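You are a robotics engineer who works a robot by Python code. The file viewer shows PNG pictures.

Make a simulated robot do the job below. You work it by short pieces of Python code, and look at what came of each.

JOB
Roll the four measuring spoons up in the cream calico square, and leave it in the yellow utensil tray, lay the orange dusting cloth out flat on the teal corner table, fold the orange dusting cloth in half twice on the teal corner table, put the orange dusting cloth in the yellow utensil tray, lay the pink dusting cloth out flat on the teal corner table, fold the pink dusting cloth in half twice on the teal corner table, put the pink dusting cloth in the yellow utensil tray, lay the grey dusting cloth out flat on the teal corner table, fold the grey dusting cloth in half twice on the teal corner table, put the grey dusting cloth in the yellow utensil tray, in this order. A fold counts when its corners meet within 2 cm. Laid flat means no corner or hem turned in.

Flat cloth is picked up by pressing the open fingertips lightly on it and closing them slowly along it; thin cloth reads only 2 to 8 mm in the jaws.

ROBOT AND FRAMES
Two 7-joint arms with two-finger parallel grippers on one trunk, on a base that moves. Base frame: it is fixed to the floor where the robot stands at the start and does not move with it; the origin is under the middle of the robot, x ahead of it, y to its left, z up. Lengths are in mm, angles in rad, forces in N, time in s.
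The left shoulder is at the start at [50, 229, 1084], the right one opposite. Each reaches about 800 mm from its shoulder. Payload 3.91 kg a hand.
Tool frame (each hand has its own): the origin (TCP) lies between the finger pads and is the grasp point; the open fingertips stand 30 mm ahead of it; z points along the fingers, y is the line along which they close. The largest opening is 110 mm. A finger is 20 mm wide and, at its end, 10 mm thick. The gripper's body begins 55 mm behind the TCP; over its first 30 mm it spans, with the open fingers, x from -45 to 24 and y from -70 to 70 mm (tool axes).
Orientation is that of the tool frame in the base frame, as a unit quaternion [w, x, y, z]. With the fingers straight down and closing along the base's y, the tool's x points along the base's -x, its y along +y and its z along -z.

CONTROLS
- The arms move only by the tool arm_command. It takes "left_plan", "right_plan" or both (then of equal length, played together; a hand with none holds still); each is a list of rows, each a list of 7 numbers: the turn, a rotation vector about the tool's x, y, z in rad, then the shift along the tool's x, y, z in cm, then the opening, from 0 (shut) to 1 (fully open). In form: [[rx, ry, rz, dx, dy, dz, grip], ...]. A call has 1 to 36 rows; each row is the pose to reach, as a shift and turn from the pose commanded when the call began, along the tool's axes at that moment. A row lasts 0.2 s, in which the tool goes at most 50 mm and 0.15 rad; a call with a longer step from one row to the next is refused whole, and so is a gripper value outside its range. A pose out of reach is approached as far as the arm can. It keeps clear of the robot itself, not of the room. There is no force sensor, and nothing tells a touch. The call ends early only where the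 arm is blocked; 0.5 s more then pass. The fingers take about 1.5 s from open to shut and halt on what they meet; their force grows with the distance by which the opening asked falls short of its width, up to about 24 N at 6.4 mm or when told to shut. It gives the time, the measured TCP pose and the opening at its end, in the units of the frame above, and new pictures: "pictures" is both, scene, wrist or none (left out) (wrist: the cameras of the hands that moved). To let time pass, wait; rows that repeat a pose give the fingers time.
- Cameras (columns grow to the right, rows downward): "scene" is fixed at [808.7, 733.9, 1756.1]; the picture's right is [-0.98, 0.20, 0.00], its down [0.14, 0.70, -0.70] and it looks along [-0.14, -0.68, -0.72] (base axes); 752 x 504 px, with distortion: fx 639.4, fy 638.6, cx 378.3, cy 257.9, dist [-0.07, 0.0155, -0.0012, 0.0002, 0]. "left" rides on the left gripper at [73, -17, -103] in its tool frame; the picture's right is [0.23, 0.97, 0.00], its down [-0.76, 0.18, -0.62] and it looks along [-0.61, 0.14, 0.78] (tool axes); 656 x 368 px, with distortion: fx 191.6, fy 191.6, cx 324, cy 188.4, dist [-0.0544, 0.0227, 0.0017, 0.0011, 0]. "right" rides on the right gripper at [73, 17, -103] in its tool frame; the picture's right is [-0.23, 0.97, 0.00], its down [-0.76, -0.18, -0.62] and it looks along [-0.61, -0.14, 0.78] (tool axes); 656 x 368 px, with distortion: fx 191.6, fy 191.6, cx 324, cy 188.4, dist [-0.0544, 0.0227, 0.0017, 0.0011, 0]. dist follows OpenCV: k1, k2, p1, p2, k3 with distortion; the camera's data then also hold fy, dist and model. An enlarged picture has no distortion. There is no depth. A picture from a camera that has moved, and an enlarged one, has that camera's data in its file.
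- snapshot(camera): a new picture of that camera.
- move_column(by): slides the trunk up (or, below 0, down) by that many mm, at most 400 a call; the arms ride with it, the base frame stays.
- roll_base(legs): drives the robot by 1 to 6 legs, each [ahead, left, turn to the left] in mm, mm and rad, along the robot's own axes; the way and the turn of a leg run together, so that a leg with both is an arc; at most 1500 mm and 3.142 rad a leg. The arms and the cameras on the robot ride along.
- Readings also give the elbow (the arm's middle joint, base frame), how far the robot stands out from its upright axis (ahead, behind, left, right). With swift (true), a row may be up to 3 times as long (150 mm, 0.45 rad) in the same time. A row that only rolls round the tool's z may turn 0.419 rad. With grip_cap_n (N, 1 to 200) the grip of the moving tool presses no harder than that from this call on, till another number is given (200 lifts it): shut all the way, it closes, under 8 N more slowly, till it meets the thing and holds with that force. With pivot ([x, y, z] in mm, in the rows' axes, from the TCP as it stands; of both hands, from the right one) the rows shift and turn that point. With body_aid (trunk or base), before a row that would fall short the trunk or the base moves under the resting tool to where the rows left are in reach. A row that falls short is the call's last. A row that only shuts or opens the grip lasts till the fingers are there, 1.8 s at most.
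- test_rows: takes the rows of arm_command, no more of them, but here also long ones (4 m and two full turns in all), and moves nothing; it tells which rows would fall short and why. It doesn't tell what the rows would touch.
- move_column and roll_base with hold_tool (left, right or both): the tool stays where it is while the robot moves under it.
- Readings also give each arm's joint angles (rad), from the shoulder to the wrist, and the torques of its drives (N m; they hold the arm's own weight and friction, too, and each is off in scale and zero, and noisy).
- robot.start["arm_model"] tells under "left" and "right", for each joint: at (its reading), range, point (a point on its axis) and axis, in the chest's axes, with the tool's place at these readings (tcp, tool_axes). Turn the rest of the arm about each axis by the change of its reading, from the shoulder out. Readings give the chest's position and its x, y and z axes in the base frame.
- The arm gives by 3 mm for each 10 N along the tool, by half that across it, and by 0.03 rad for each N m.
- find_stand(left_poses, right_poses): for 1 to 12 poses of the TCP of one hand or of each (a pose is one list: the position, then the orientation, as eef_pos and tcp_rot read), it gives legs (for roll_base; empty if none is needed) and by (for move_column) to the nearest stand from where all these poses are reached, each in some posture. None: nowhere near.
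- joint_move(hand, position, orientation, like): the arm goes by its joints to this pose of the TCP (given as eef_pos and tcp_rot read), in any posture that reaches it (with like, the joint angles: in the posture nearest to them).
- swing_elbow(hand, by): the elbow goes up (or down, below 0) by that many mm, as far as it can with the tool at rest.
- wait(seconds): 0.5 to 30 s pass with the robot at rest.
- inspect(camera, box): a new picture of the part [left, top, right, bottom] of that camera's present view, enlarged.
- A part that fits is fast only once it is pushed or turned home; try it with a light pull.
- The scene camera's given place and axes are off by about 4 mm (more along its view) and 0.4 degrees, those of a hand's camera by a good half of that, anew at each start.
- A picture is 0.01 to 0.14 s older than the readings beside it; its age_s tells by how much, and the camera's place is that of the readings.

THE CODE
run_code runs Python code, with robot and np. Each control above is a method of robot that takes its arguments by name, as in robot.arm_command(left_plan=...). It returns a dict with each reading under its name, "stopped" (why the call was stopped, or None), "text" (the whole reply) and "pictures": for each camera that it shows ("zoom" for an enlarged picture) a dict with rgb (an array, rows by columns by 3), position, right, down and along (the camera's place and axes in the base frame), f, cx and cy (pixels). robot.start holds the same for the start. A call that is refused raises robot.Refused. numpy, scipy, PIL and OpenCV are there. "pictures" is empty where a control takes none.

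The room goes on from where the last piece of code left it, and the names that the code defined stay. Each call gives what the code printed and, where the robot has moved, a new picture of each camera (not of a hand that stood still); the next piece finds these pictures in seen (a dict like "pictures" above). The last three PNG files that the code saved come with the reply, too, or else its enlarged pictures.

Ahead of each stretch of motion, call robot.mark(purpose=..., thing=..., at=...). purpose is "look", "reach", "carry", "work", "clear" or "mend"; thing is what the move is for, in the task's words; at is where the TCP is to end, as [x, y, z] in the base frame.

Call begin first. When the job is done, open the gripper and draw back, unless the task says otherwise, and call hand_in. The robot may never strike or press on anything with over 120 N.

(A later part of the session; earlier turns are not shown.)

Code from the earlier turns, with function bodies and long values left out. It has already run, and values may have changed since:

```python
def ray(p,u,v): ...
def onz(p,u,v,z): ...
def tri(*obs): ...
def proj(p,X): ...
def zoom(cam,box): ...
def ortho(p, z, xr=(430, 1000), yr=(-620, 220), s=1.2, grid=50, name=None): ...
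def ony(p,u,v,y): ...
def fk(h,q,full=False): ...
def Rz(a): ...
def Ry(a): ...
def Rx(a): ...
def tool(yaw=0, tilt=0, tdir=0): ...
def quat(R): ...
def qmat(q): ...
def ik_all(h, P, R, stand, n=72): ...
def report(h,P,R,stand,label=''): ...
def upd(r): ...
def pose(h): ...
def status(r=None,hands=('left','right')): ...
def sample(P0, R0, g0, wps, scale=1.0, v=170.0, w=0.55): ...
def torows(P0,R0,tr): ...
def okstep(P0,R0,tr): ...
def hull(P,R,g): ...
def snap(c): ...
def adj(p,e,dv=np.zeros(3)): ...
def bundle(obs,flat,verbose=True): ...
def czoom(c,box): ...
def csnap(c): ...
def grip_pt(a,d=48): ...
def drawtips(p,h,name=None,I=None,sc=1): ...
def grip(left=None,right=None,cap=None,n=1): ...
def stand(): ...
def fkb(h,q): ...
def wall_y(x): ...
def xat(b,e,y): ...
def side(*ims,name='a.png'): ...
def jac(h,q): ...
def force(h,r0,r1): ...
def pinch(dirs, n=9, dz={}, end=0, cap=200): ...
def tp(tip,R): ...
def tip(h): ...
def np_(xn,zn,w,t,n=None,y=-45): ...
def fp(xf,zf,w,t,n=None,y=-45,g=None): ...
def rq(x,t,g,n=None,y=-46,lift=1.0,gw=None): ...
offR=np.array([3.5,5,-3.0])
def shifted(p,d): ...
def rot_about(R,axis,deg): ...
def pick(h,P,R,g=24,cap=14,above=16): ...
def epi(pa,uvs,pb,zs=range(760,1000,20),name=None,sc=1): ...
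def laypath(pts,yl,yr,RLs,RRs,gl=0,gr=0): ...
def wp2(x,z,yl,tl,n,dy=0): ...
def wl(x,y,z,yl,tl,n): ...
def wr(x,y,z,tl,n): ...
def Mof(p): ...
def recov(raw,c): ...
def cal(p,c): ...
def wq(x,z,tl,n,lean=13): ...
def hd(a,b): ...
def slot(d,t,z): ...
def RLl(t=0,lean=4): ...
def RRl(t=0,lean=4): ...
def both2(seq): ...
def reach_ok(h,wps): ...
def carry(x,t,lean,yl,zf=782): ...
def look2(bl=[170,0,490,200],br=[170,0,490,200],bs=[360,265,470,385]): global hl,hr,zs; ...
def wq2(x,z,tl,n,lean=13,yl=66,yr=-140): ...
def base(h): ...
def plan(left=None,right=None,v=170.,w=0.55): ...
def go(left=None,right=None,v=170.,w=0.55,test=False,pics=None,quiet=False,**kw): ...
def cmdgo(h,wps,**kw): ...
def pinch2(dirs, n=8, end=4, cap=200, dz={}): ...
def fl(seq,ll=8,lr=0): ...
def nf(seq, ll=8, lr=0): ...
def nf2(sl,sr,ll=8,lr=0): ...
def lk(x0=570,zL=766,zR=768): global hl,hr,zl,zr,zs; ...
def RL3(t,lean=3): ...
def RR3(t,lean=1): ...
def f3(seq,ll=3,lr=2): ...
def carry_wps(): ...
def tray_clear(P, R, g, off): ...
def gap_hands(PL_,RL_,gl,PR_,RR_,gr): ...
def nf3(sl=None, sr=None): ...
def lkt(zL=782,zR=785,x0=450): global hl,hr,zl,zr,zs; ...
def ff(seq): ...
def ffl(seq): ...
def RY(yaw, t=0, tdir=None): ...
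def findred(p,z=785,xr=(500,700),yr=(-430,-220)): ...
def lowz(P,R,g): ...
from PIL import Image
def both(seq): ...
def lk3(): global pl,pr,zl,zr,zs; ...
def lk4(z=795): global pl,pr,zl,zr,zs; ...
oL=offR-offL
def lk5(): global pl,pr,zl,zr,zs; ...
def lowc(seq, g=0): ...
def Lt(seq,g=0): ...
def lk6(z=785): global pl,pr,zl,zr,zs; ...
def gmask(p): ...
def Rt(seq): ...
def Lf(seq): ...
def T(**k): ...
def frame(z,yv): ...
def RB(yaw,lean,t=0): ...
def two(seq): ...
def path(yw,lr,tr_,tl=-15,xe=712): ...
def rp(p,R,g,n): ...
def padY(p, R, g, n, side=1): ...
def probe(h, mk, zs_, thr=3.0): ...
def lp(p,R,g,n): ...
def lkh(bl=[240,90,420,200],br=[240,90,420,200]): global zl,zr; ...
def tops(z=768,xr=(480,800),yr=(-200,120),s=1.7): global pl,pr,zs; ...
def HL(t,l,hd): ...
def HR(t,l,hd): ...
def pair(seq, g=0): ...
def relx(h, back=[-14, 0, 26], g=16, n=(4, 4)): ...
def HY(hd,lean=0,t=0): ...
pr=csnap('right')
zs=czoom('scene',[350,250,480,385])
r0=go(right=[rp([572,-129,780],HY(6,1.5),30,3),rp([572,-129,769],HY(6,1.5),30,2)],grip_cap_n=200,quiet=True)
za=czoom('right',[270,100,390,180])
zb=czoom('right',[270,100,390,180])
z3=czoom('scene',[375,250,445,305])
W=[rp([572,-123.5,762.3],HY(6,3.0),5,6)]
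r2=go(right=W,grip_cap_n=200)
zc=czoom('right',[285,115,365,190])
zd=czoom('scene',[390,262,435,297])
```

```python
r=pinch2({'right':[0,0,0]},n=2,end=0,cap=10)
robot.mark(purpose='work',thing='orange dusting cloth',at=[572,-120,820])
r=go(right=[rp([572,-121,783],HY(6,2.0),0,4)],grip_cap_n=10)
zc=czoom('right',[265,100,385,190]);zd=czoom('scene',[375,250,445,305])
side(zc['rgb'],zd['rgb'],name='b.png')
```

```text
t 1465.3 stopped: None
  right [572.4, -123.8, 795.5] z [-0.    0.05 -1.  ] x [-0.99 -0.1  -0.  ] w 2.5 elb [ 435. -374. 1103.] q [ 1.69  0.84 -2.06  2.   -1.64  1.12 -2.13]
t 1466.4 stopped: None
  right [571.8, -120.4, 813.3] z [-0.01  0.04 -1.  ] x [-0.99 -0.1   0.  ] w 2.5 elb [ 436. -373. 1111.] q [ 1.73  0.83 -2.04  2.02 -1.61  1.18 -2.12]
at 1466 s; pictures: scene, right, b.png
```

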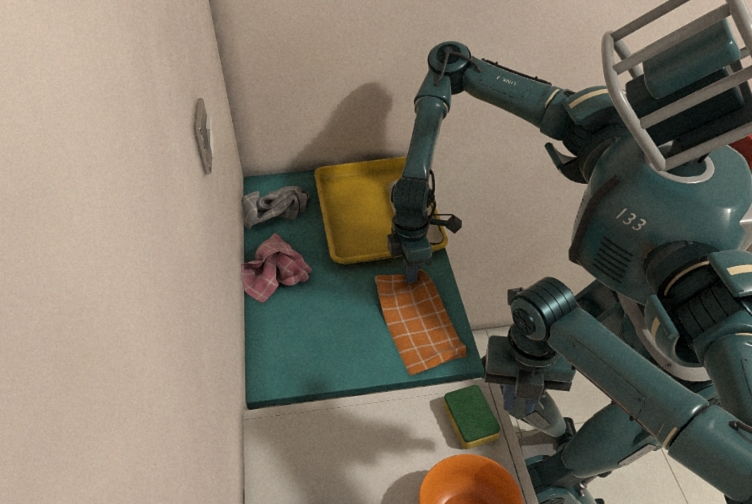

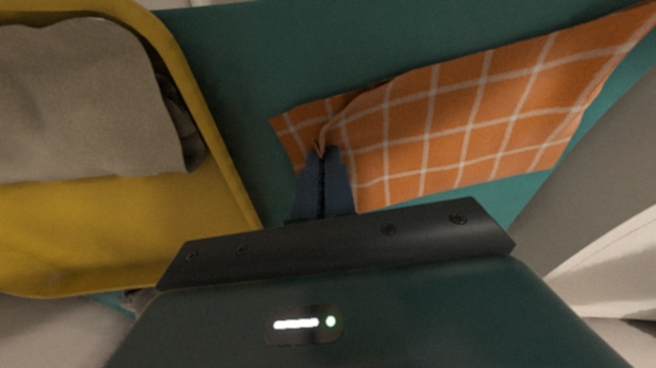

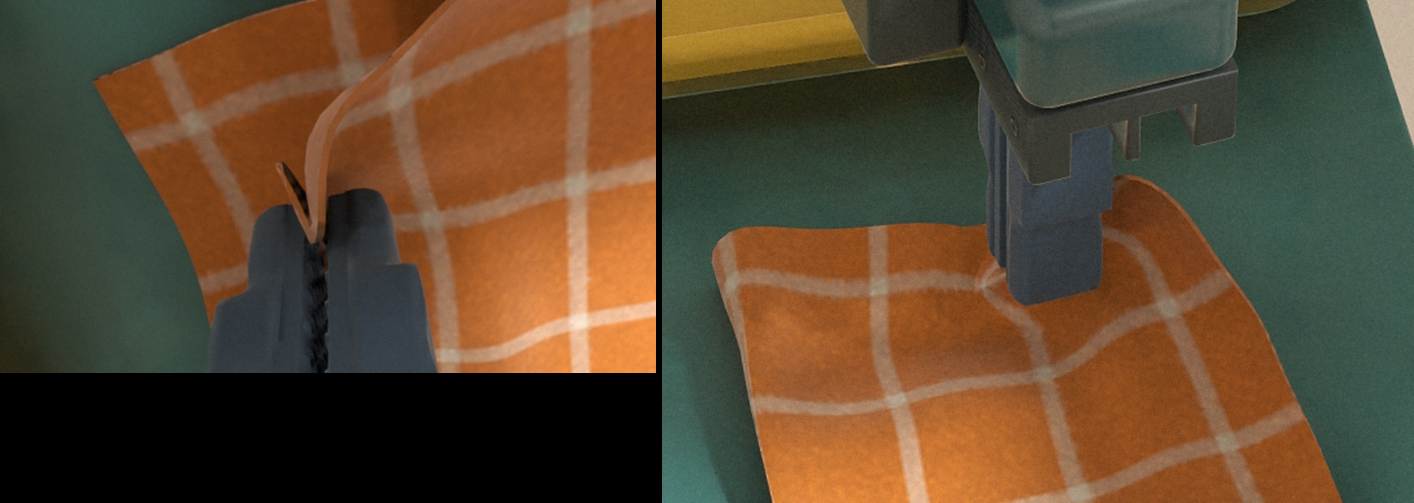

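```python
robot.mark(purpose='mend',thing='orange dusting cloth',at=[572,-127,815])
r=go(right=[rp([572,-121,776],HY(6,2.0),0,2)],grip_cap_n=10,quiet=True)
r=go(right=[rp([572,-124,779],HY(6,1.5),20,4),rp([572,-127,790],HY(6,1.2),48,4)],grip_cap_n=200)
zc=czoom('right',[255,90,395,190]);zd=czoom('scene',[370,250,445,305])
side(zc['rgb'],zd['rgb'],name='b.png')
def topR(z=765,xr=(500,680),yr=(-200,-40),s=3.5):
    # scene and right-hand views, both in the right hand's frame
    global pr,zs
    pr=csnap('right');c=proj(shifted(csnap('scene'),offR),np.array([[np.mean(xr),np.mean(yr),z]]))[0];w=max(xr[1]-xr[0],yr[1]-yr[0])*0.36
    zs=czoom('scene',[int(c[0]-w),int(c[1]-w*.75),int(c[0]+w),int(c[1]+w*.75)])
    side(ortho(shifted(zs,offR),z,xr,yr,s,grid=20),ortho(pr,z,xr,yr,s,grid=20),name='a.png')
topR()
```

```text
t 1469.0 stopped: None
  right [571.0, -126.7, 819.8] z [-0.    0.02 -1.  ] x [-0.99 -0.1   0.  ] w 48.3 elb [ 432. -376. 1114.] q [ 1.74  0.85 -2.04  2.04 -1.61  1.2  -2.12]
at 1469 s; pictures: scene, right, b.png, a.png
```

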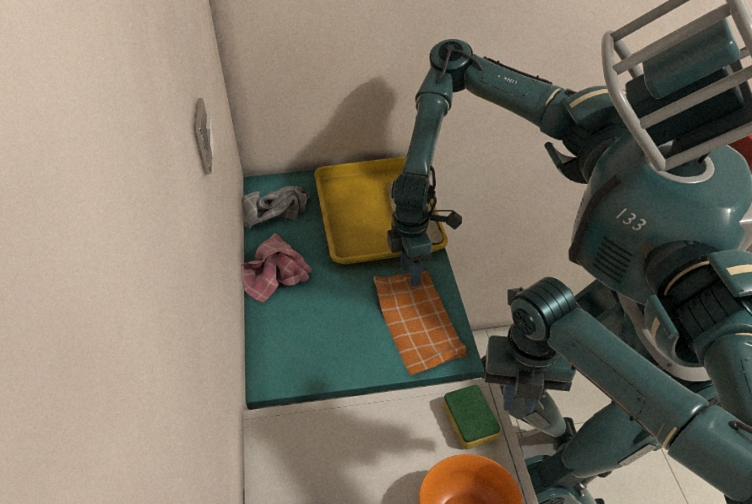

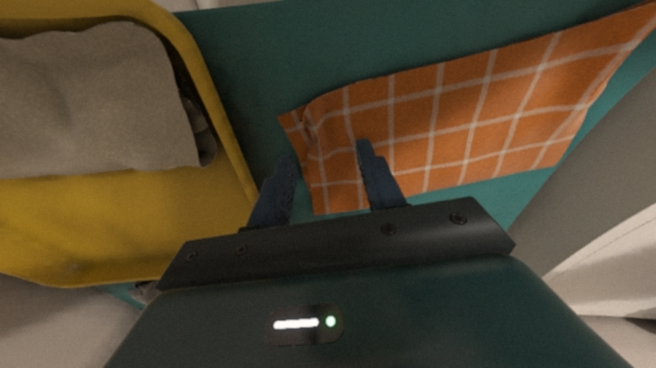

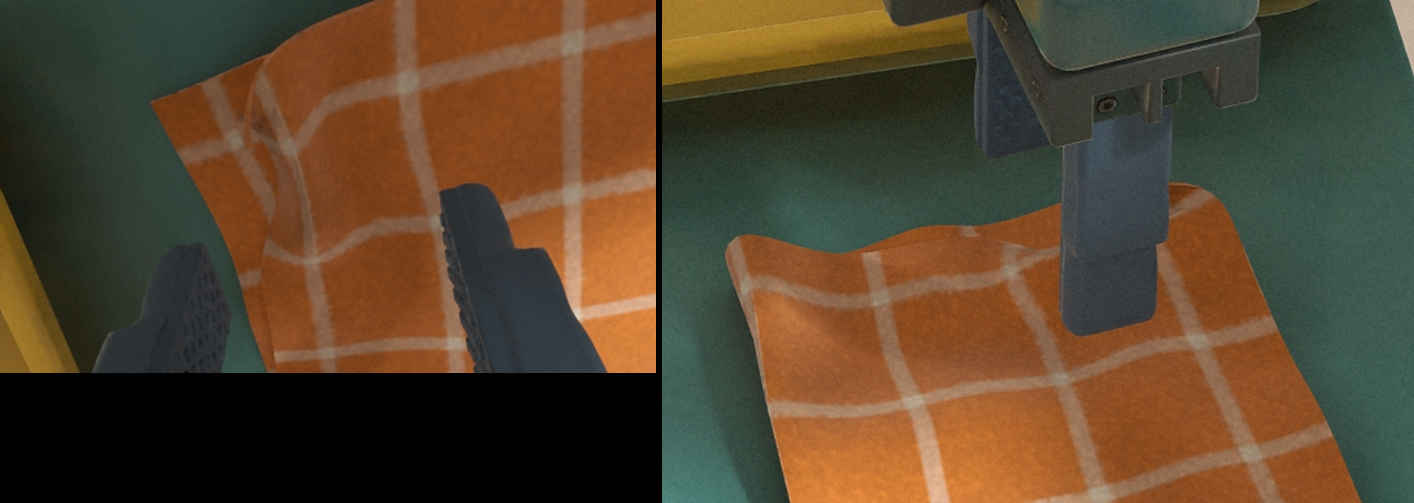

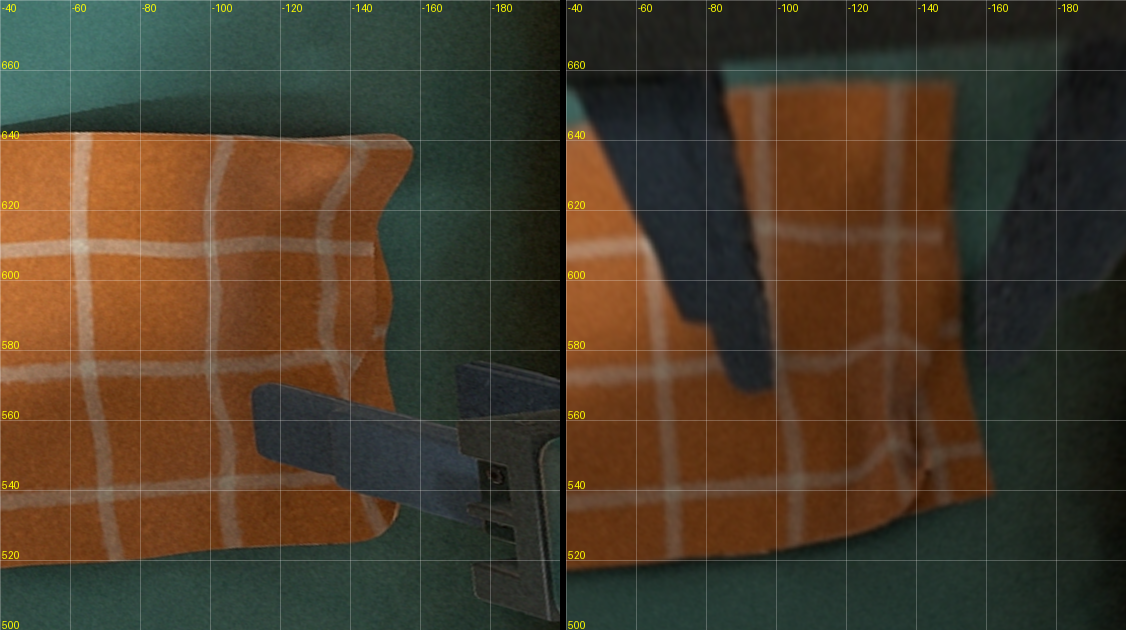

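```python
robot.mark(purpose='reach',thing='orange dusting cloth',at=[573,-122,793])
r0=go(right=[rp([573,-122,770],HY(7,1.2),48,3)],grip_cap_n=200,quiet=True)
r1=go(right=[rp([573,-122,762.3],HY(7,1.2),48,3)],grip_cap_n=200)
print(force('right',r0,r1),tip('right'))
za=czoom('right',[260,100,390,185])
W=[rp([573-(48-g)*0.04,-122+(48-g)*0.35,762.3],HY(7,l),g,n) for g,l,n in [(32,1.6,5),(18,2.2,5)]]
r2=go(right=W,grip_cap_n=200);print(force('right',r0,r2))
zb=czoom('right',[260,100,390,185]);z3=czoom('scene',[375,255,445,310])
side(za['rgb'],zb['rgb'],name='b.png');Image.fromarray(z3['rgb']).save('c.png')
```

```text
t 1470.9 stopped: None
  right [572.7, -121.5, 796.0] z [ 0.    0.02 -1.  ] x [-0.99 -0.12 -0.  ] w 48.3 elb [ 441. -368. 1106.] q [ 1.71  0.81 -2.08  2.   -1.65  1.14 -2.12]
[-2.2645254  -1.91954386 10.04456921] [ 572.72094823 -120.83751965  766.00732288]
t 1473.5 stopped: None
  right [572.6, -111.6, 795.6] z [ 0.    0.04 -1.  ] x [-0.99 -0.12 -0.01] w 17.5 elb [ 445. -364. 1104.] q [ 1.7   0.8  -2.07  2.01 -1.65  1.13 -2.1 ]
[-0.48469914 -3.61483206 10.32328521]
at 1474 s; pictures: scene, right, b.png, c.png
```

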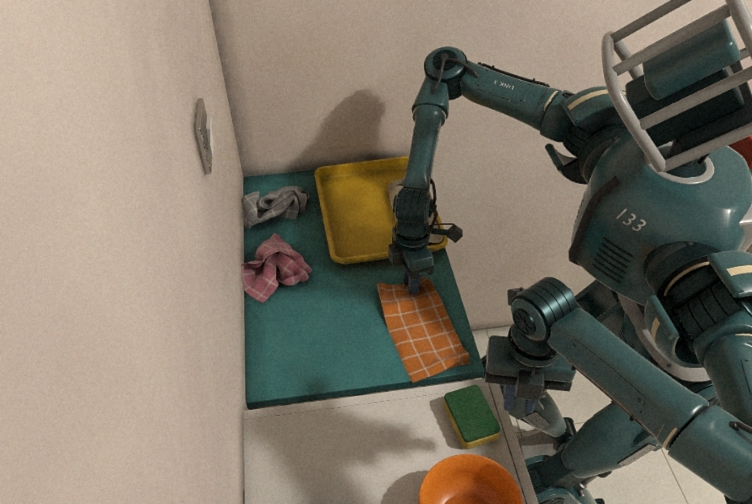

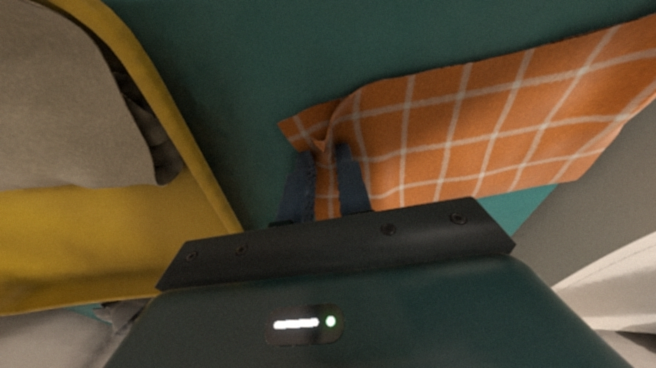

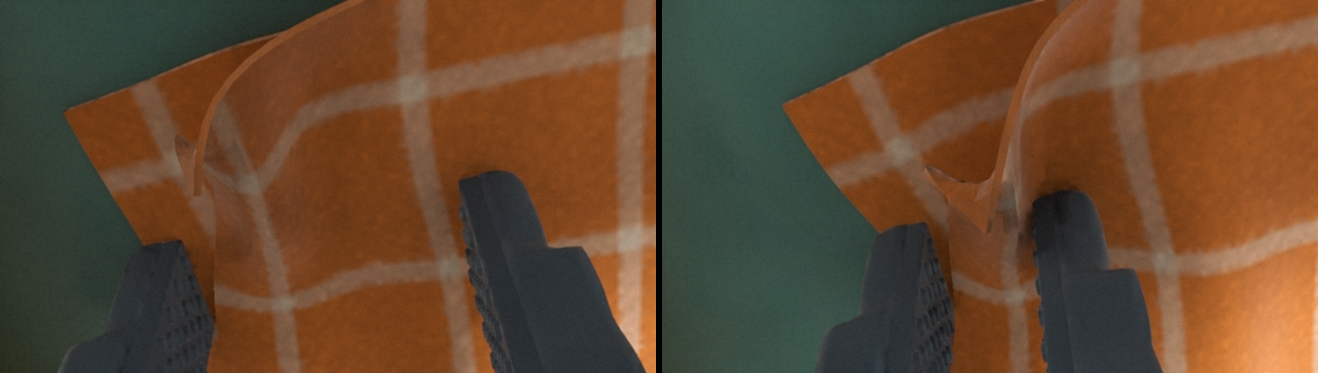

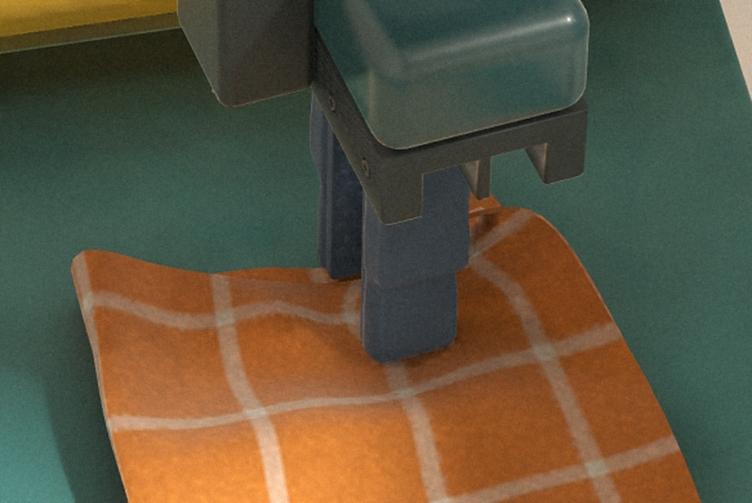

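```python
def lv(h,r0,r):
    P,R=pose(h);t=P+30*R[:,2];g=r[h+'_width'];a=t+R[:,1]*(g/2+3);b=t-R[:,1]*(g/2+3)
    print('  lean %.2f centre z %.2f  +y finger %.2f  -y finger %.2f  F %.1f'%(np.degrees(np.arcsin(R[2,1])),t[2],a[2],b[2],force(h,r0,r)[2]))
robot.mark(purpose='mend',thing='orange dusting cloth',at=[573,-122,793])
lv('right',r0,r2)
r=go(right=[rp([573,-122,762.3],HY(7,1.2),48,6)],grip_cap_n=200,quiet=True);lv('right',r0,r)
for l in (0.3,-0.6):
    r=go(right=[rp([573,-122,761.5],HY(7,l),48,2)],grip_cap_n=200,quiet=True);lv('right',r0,r)
zb=czoom('right',[260,100,390,185]);z3=czoom('scene',[375,255,445,310])
side(zb['rgb'],z3['rgb'],name='b.png')
topR(765,(470,700),(-200,140),2.2)
```

```text
lean 2.16 centre z 765.62  +y finger 766.06  -y finger 765.18  F 10.3
  lean 1.37 centre z 765.81  +y finger 766.45  -y finger 765.17  F 9.3
  lean 0.23 centre z 765.40  +y finger 765.51  -y finger 765.29  F 9.7
  lean -0.48 centre z 765.30  +y finger 765.08  -y finger 765.52  F 10.3
at 1476 s; pictures: scene, right, b.png, a.png
```

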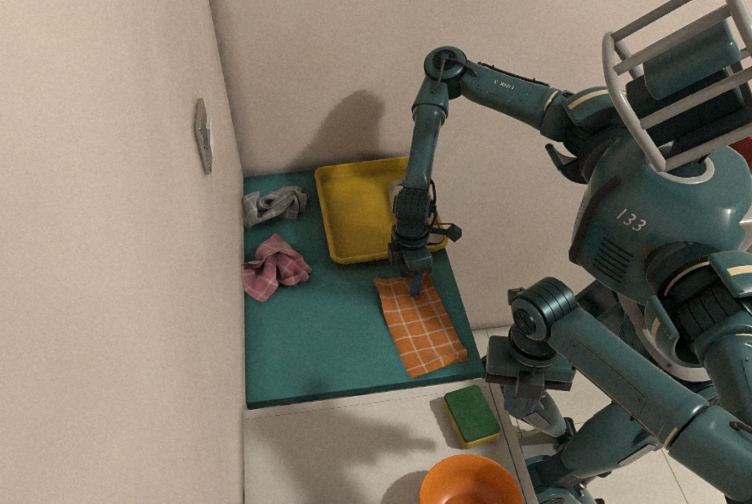

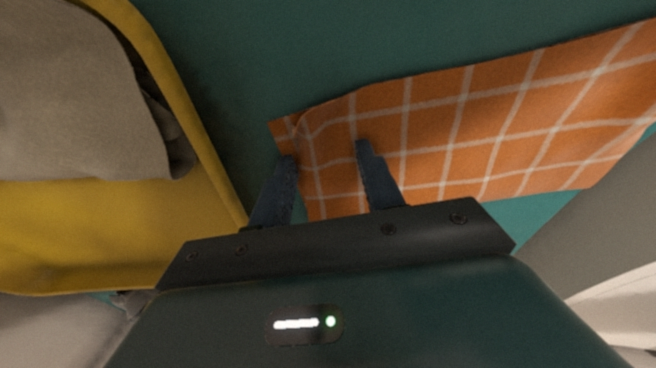

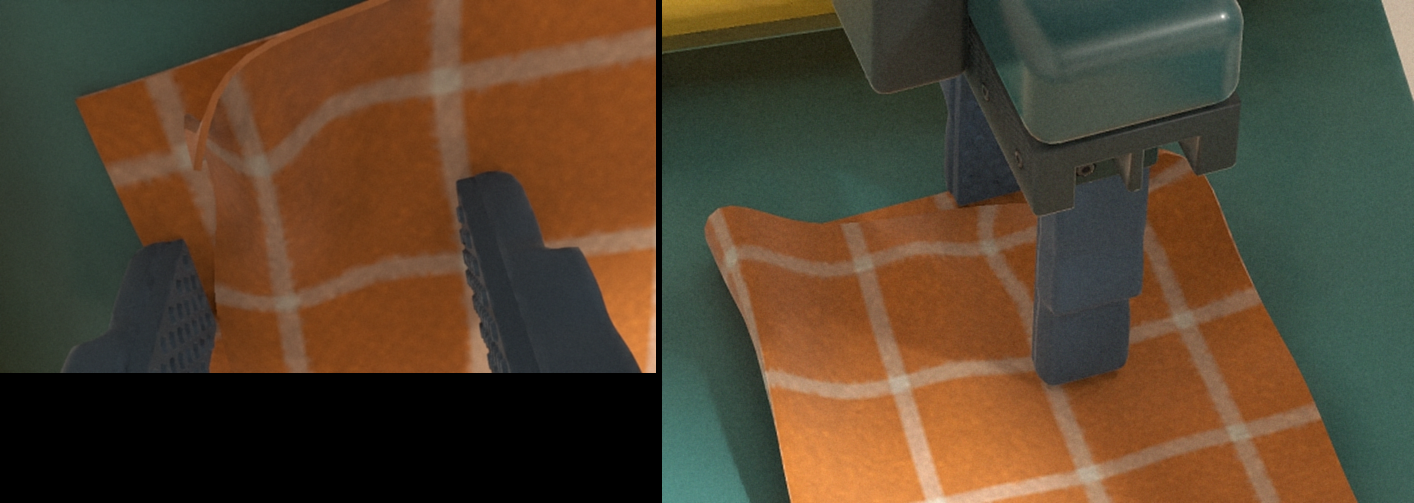

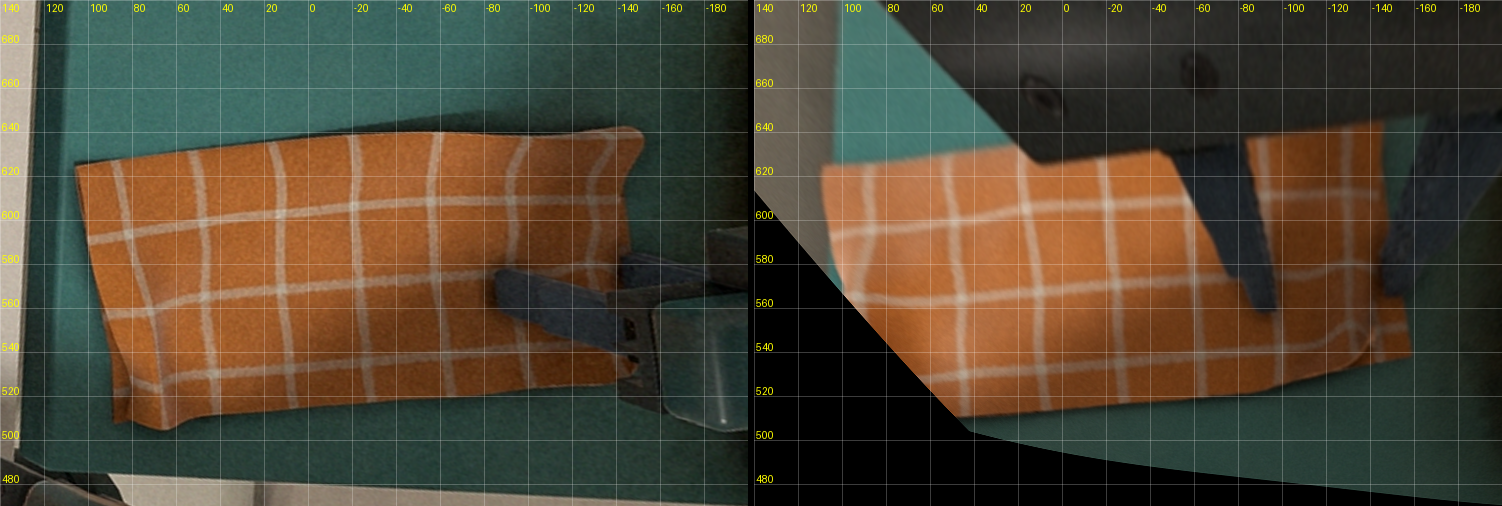

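```python
robot.mark(purpose='work',thing='orange dusting cloth',at=[573,-118,793])
W=[rp([573,-122,760],HY(7,-0.05),48,1)]+[rp([573,-122+(48-g)*0.15,760],HY(7,l),g,n) for g,l,n in [(26,0.15,7)]]
r2=go(right=W,grip_cap_n=200,quiet=True);lv('right',r0,r2)
zb=czoom('right',[260,100,390,185]);z3=czoom('scene',[375,255,445,310])
side(zb['rgb'],z3['rgb'],name='b.png')
```

```text
lean -0.14 centre z 765.50  +y finger 765.46  -y finger 765.54  F 15.5
at 1478 s; pictures: scene, right, b.png
```

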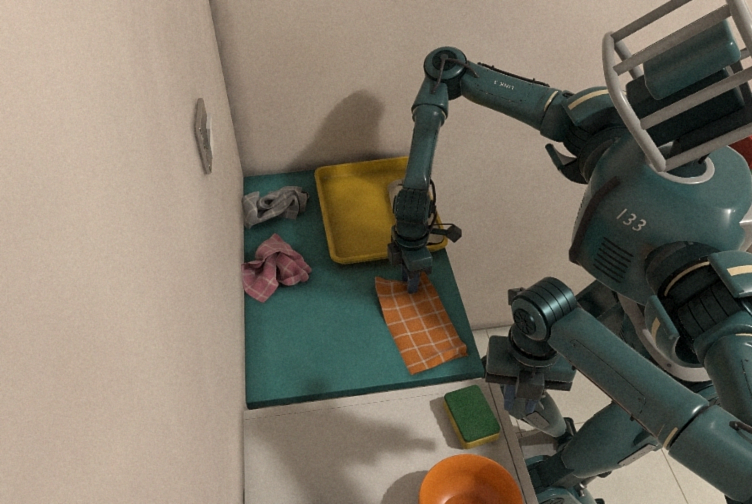

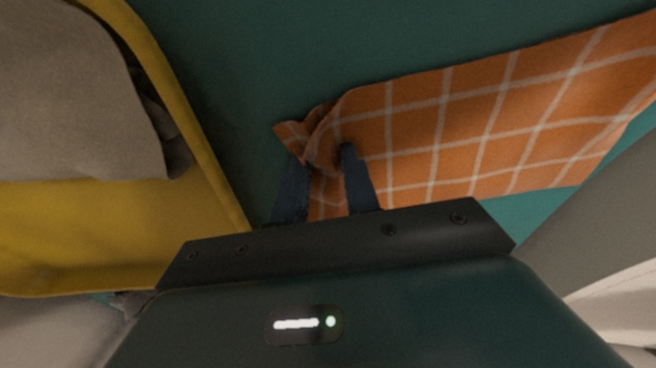

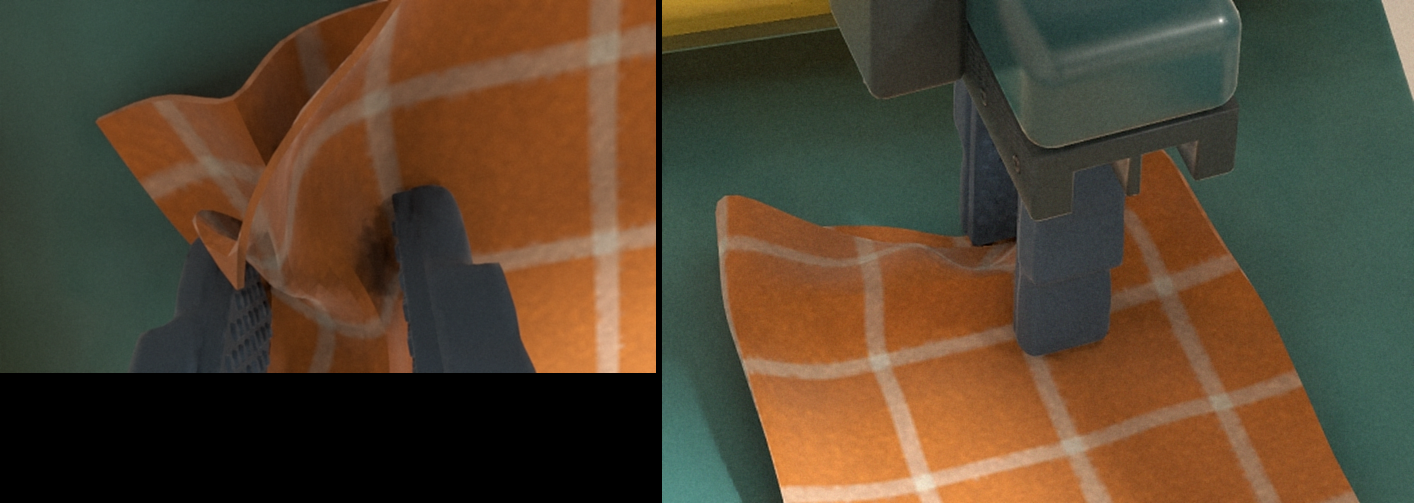

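```python
W=[rp([573,-122+(48-g)*0.15,760],HY(7,l),g,n) for g,l,n in [(14,0.5,4),(6,0.8,3)]]
r2=go(right=W,grip_cap_n=200,quiet=True);lv('right',r0,r2)
za=czoom('right',[260,100,390,185])
r=pinch2({'right':[0,0,0]},n=2,end=0,cap=10)
r=go(right=[rp([573,-112,790],HY(7,0),0,4)],grip_cap_n=10)
zb=czoom('right',[260,100,390,185]);z3=czoom('scene',[375,255,445,310])
side(za['rgb'],zb['rgb'],name='b.png');Image.fromarray(z3['rgb']).save('c.png')
```

```text
lean 0.78 centre z 765.30  +y finger 765.39  -y finger 765.22  F 13.6
t 1481.2 stopped: None
  right [573.9, -114.4, 795.3] z [ 0.    0.02 -1.  ] x [-0.99 -0.12 -0.01] w 4.1 elb [ 446. -363. 1104.] q [ 1.7   0.79 -2.06  2.   -1.66  1.15 -2.1 ]
t 1482.4 stopped: None
  right [572.9, -110.8, 820.4] z [-0.  0. -1.] x [-0.99 -0.12  0.  ] w 4.1 elb [ 446. -362. 1116.] q [ 1.74  0.79 -2.03  2.02 -1.6   1.22 -2.09]
at 1482 s; pictures: scene, right, b.png, c.png
```

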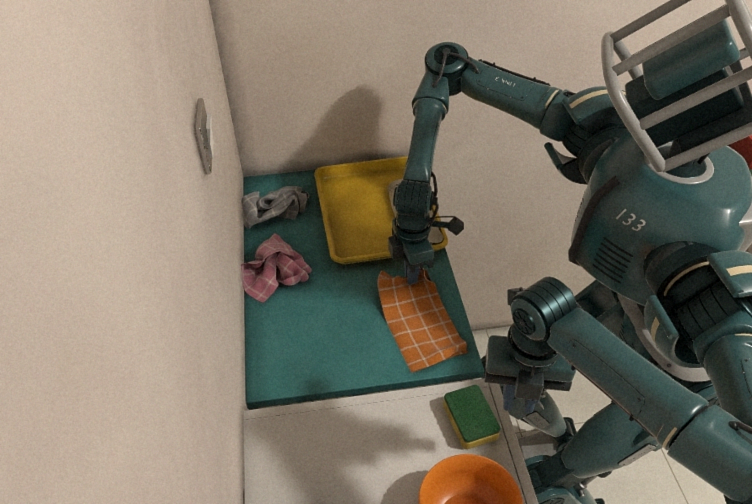

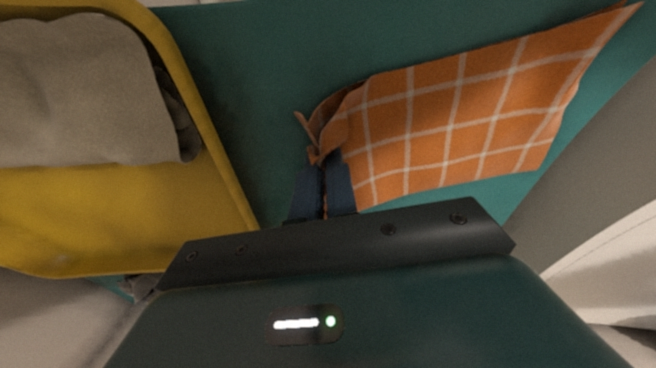

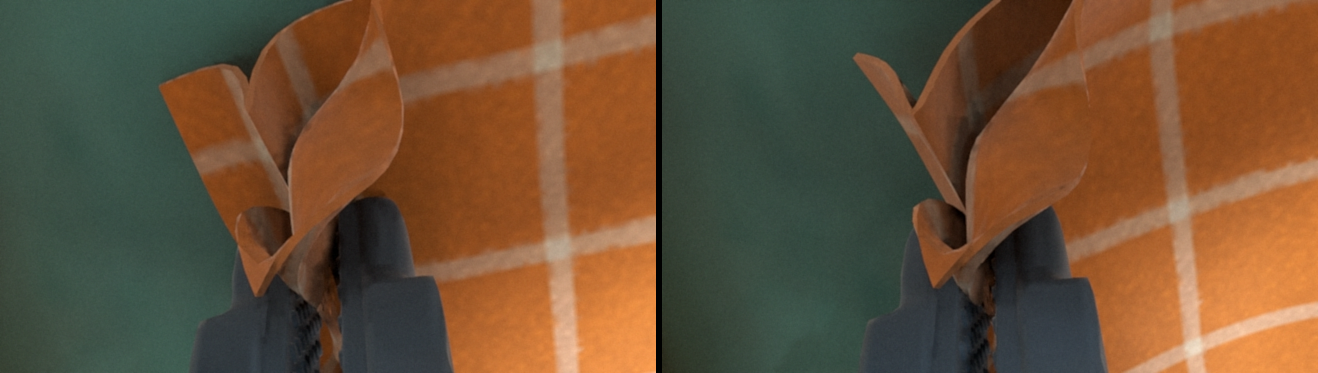

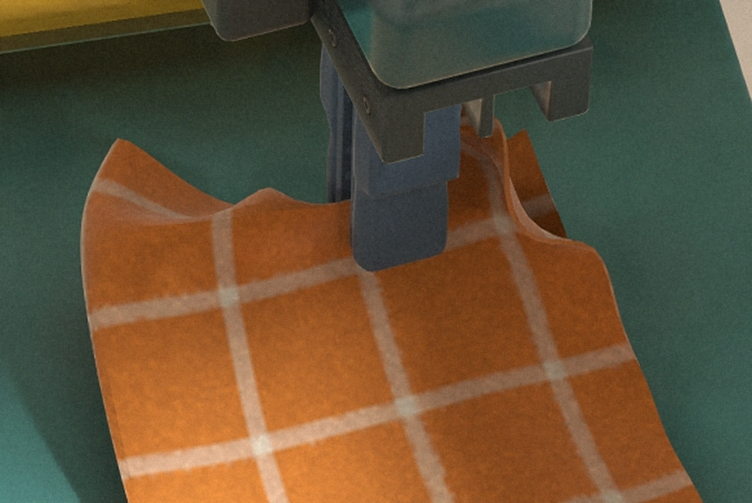

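```python
topR(765,(470,700),(-200,140),2.2)
z1=shifted(czoom('scene',[405,325,480,385]),offR);Image.fromarray(z1['rgb']).save('b.png')
for l in (-20,-30,-38):
    print(l,T(right=[rp([565,-60,835],HY(8,-5),0,5),rp([552,25,780],HY(9,l),0,8)]))
```

```text
-20 True
-30 True
-38 True
at 1482 s; pictures: scene, a.png, b.png
```

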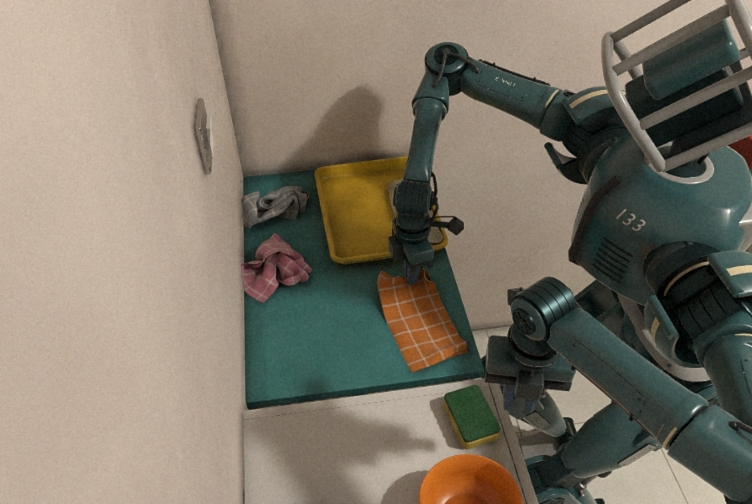

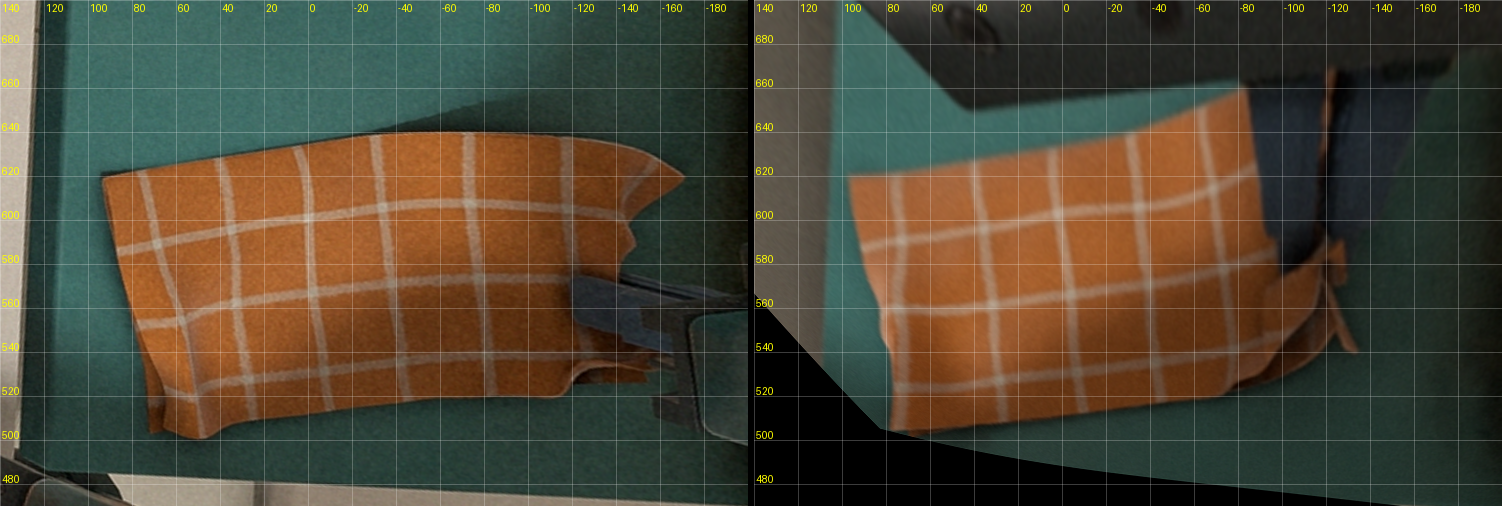

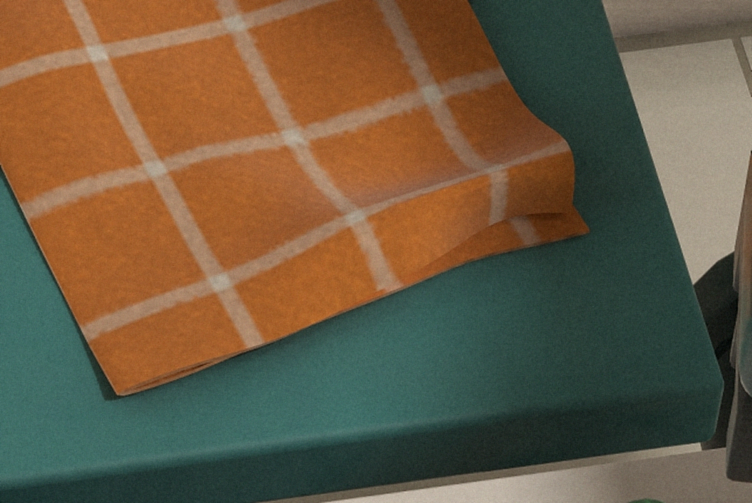

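```python
robot.mark(purpose='work',thing='orange dusting cloth',at=[553,42,815])
W=[rp([569,-88,822],HY(7.5,-6),0,4),rp([563,-48,836],HY(8,-16),0,4),rp([558,-8,826],HY(9,-26),0,4),rp([554,22,797],HY(10,-32),0,4)]
print(T(right=W))
r=go(right=W,grip_cap_n=10)
topR(765,(470,700),(-120,140),2.4)
z1=czoom('scene',[380,290,480,385]);z2=czoom('right',[230,70,430,200]);side(z1['rgb'],z2['rgb'],name='b.png')
```

```text
True
t 1486.0 stopped: None
  right [551.3, 38.3, 823.1] z [ 0.09 -0.52 -0.85] x [-0.99 -0.17 -0.  ] w 3.9 elb [ 532. -126. 1129.] q [ 1.74 -0.05 -2.06  1.71 -1.51  1.61 -1.66]
at 1486 s; pictures: scene, right, a.png, b.png
```

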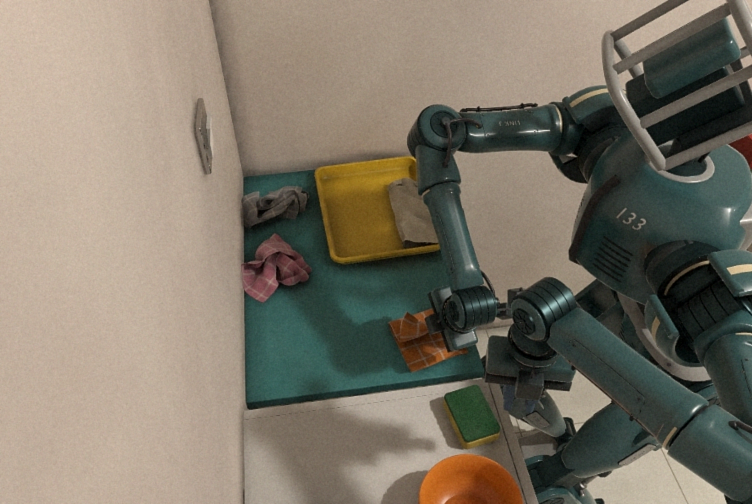

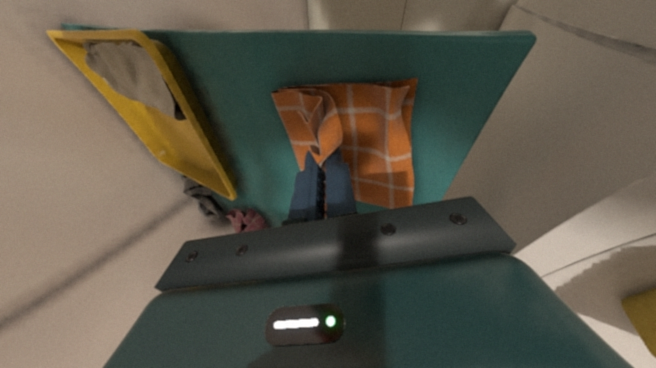

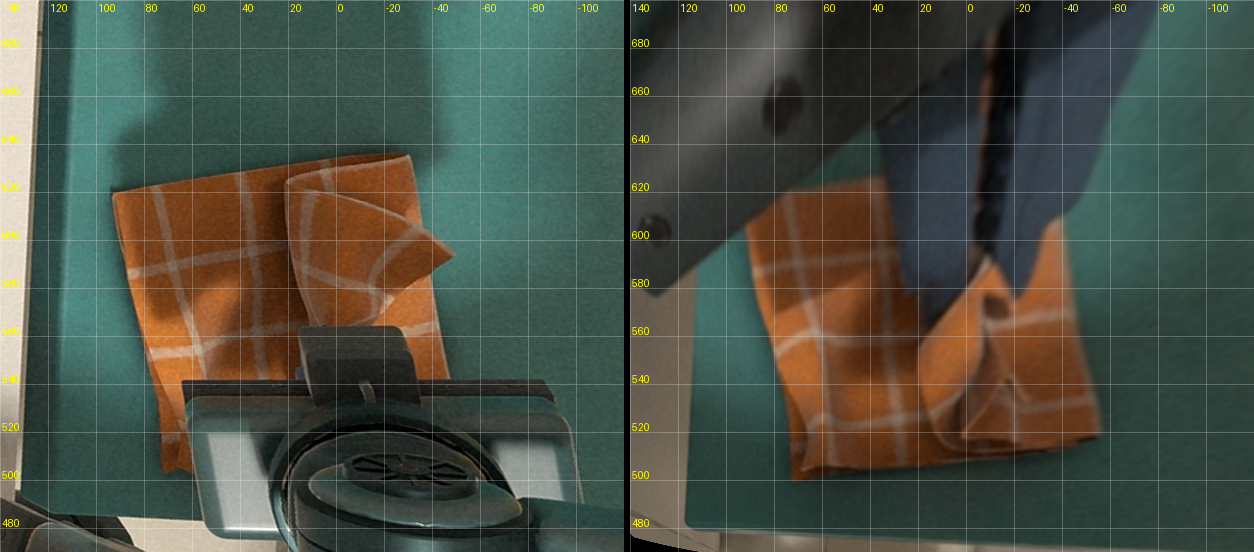

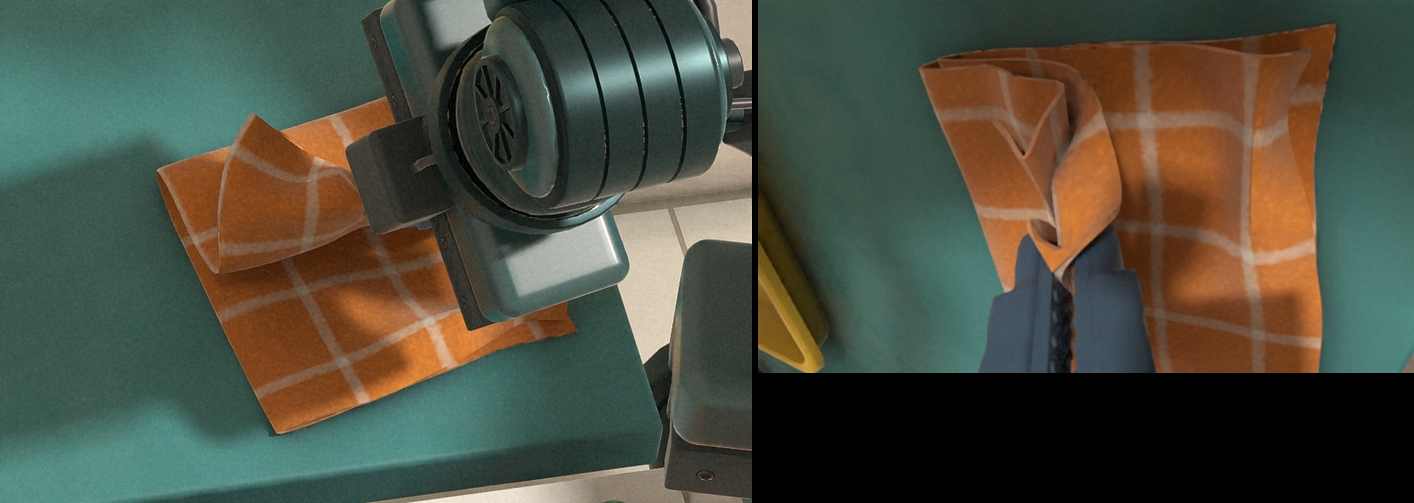

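```python
R=HY(10,-34)
W=[rp([552,29,785],R,0,3)]
r=go(right=W,grip_cap_n=10,quiet=True)
robot.mark(purpose='clear',thing='orange dusting cloth',at=[545,80,860])
W=[padY([552,29,787],R,20,5,-1),padY([548,55,792],R,22,4,-1),padY([545,76,806],HY(10,-28),22,3,-1),rp([548,60,860],HY(8,-8),24,4),rp([570,-10,880],HY(6,0),26,4)]
print(T(right=W));r=go(right=W,grip_cap_n=200)
topR(767,(470,700),(-120,140),2.4)
z1=czoom('scene',[380,295,480,385]);z2=czoom('right',[270,70,450,200]);side(z1['rgb'],z2['rgb'],name='b.png')
```

```text
True
t 1491.4 stopped: None
  right [570.0, -9.0, 910.2] z [-0.  0. -1.] x [-0.99 -0.1  -0.  ] w 26.0 elb [ 490. -296. 1146.] q [ 1.8   0.53 -1.78  1.97 -1.42  1.41 -1.88]
at 1491 s; pictures: scene, right, a.png, b.png
```

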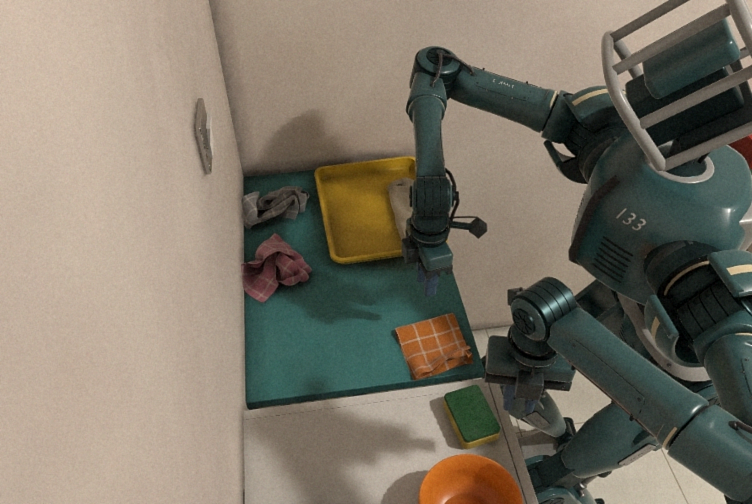

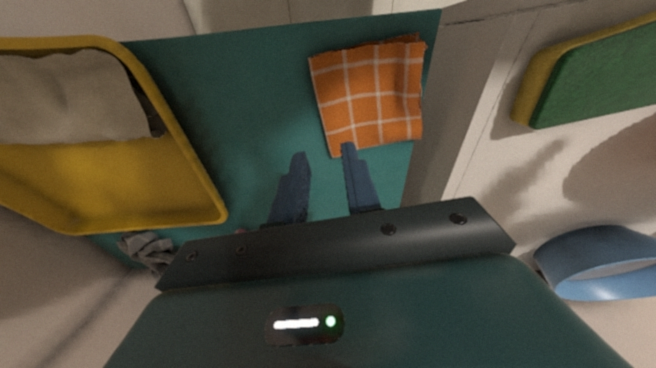

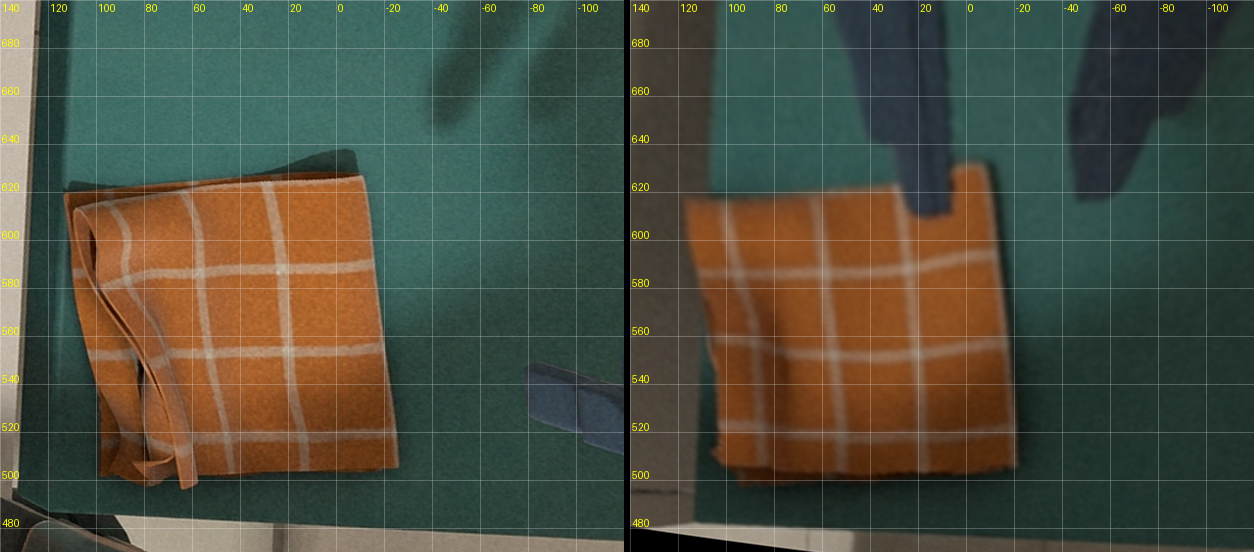

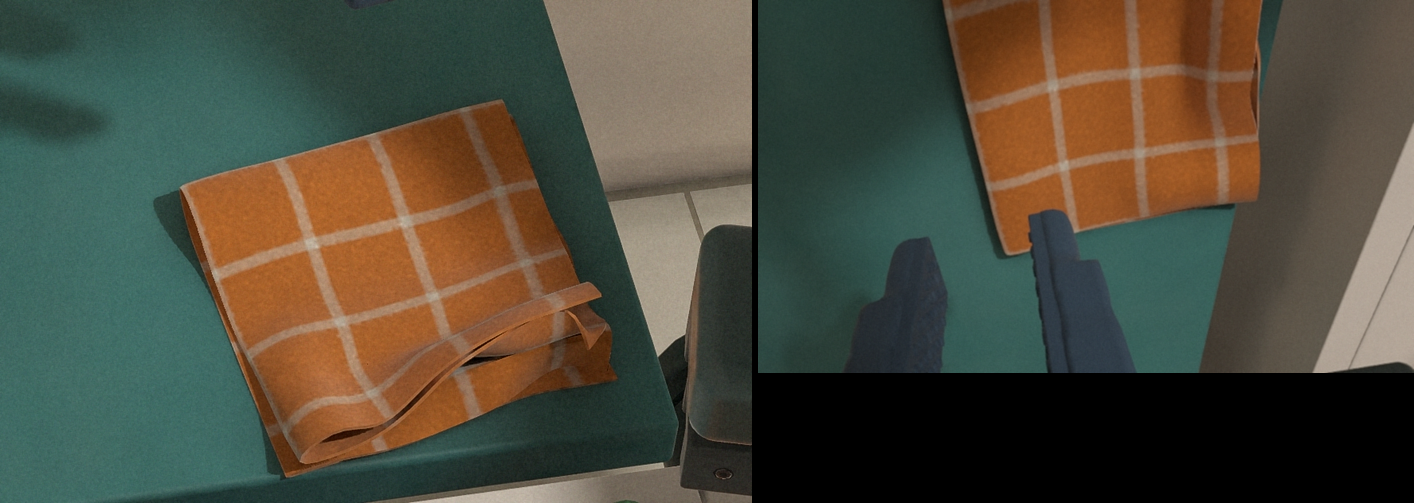

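```python
z1=shifted(czoom('scene',[445,335,483,372]),offR);z2=czoom('right',[390,20,445,70]);side(z1['rgb'],z2['rgb'],name='b.png')
z5=csnap('left');print(proj(shifted(z5,oL),np.array([[503,95,775.]])))
```

```text
[[ 314.78667371 -252.47364604]]
at 1491 s; pictures: b.png
```

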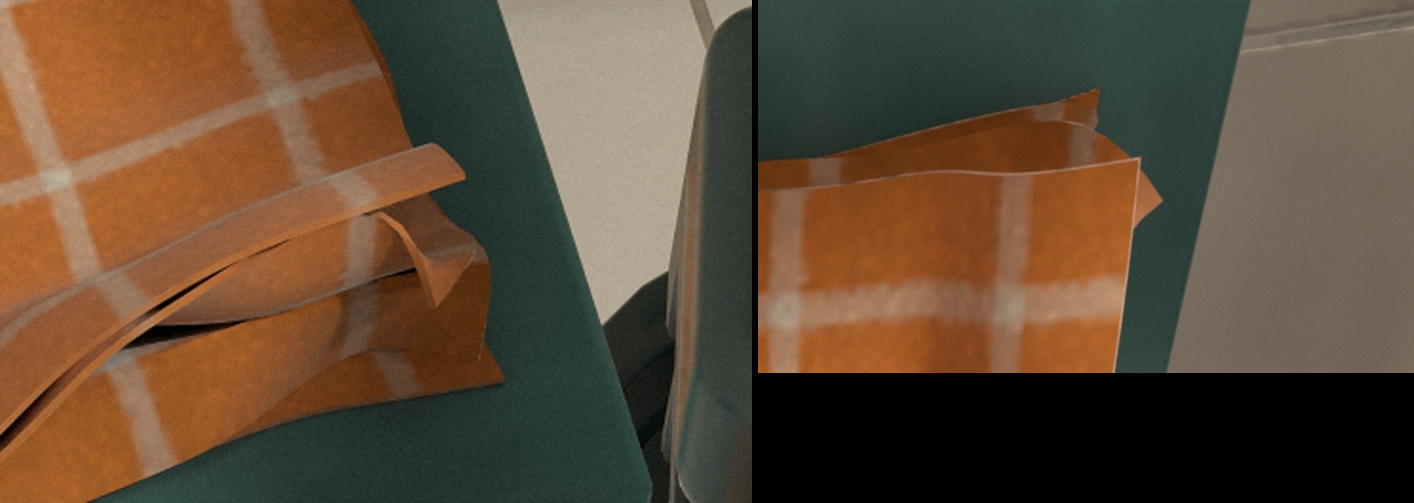

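```python
L1=tri((z1,503,382),(z2,1099-758,89));R2=tri((z1,437,306),(z2,1163-758,201));R1=tri((z1,465,178),(z2,1140-758,157))
print(L1,R2,R1,onz(z1,480,358,L1[0][2]+1.5))
print(tri((z1,352,190),(z2,1010-758,303)),tri((z1,275,97),(z2,787-758,312)))
```

```text
(array([499.23007204,  96.65456132, 762.57011256]), [1.1, 1.1]) (array([511.74994875,  98.19917164, 786.1927574 ]), [1.0, 1.0]) (array([505.93925372,  88.1449266 , 800.41045881]), [1.2, 1.2]) [502.6813839   92.87304838 764.07011256]
(array([519.41240947,  78.80513974, 789.03796589]), [0.1, 0.1]) (array([519.38954849,  51.0469869 , 773.48864378]), [1.2, 1.2])
at 1491 s; pictures: none, as the robot has not moved
```

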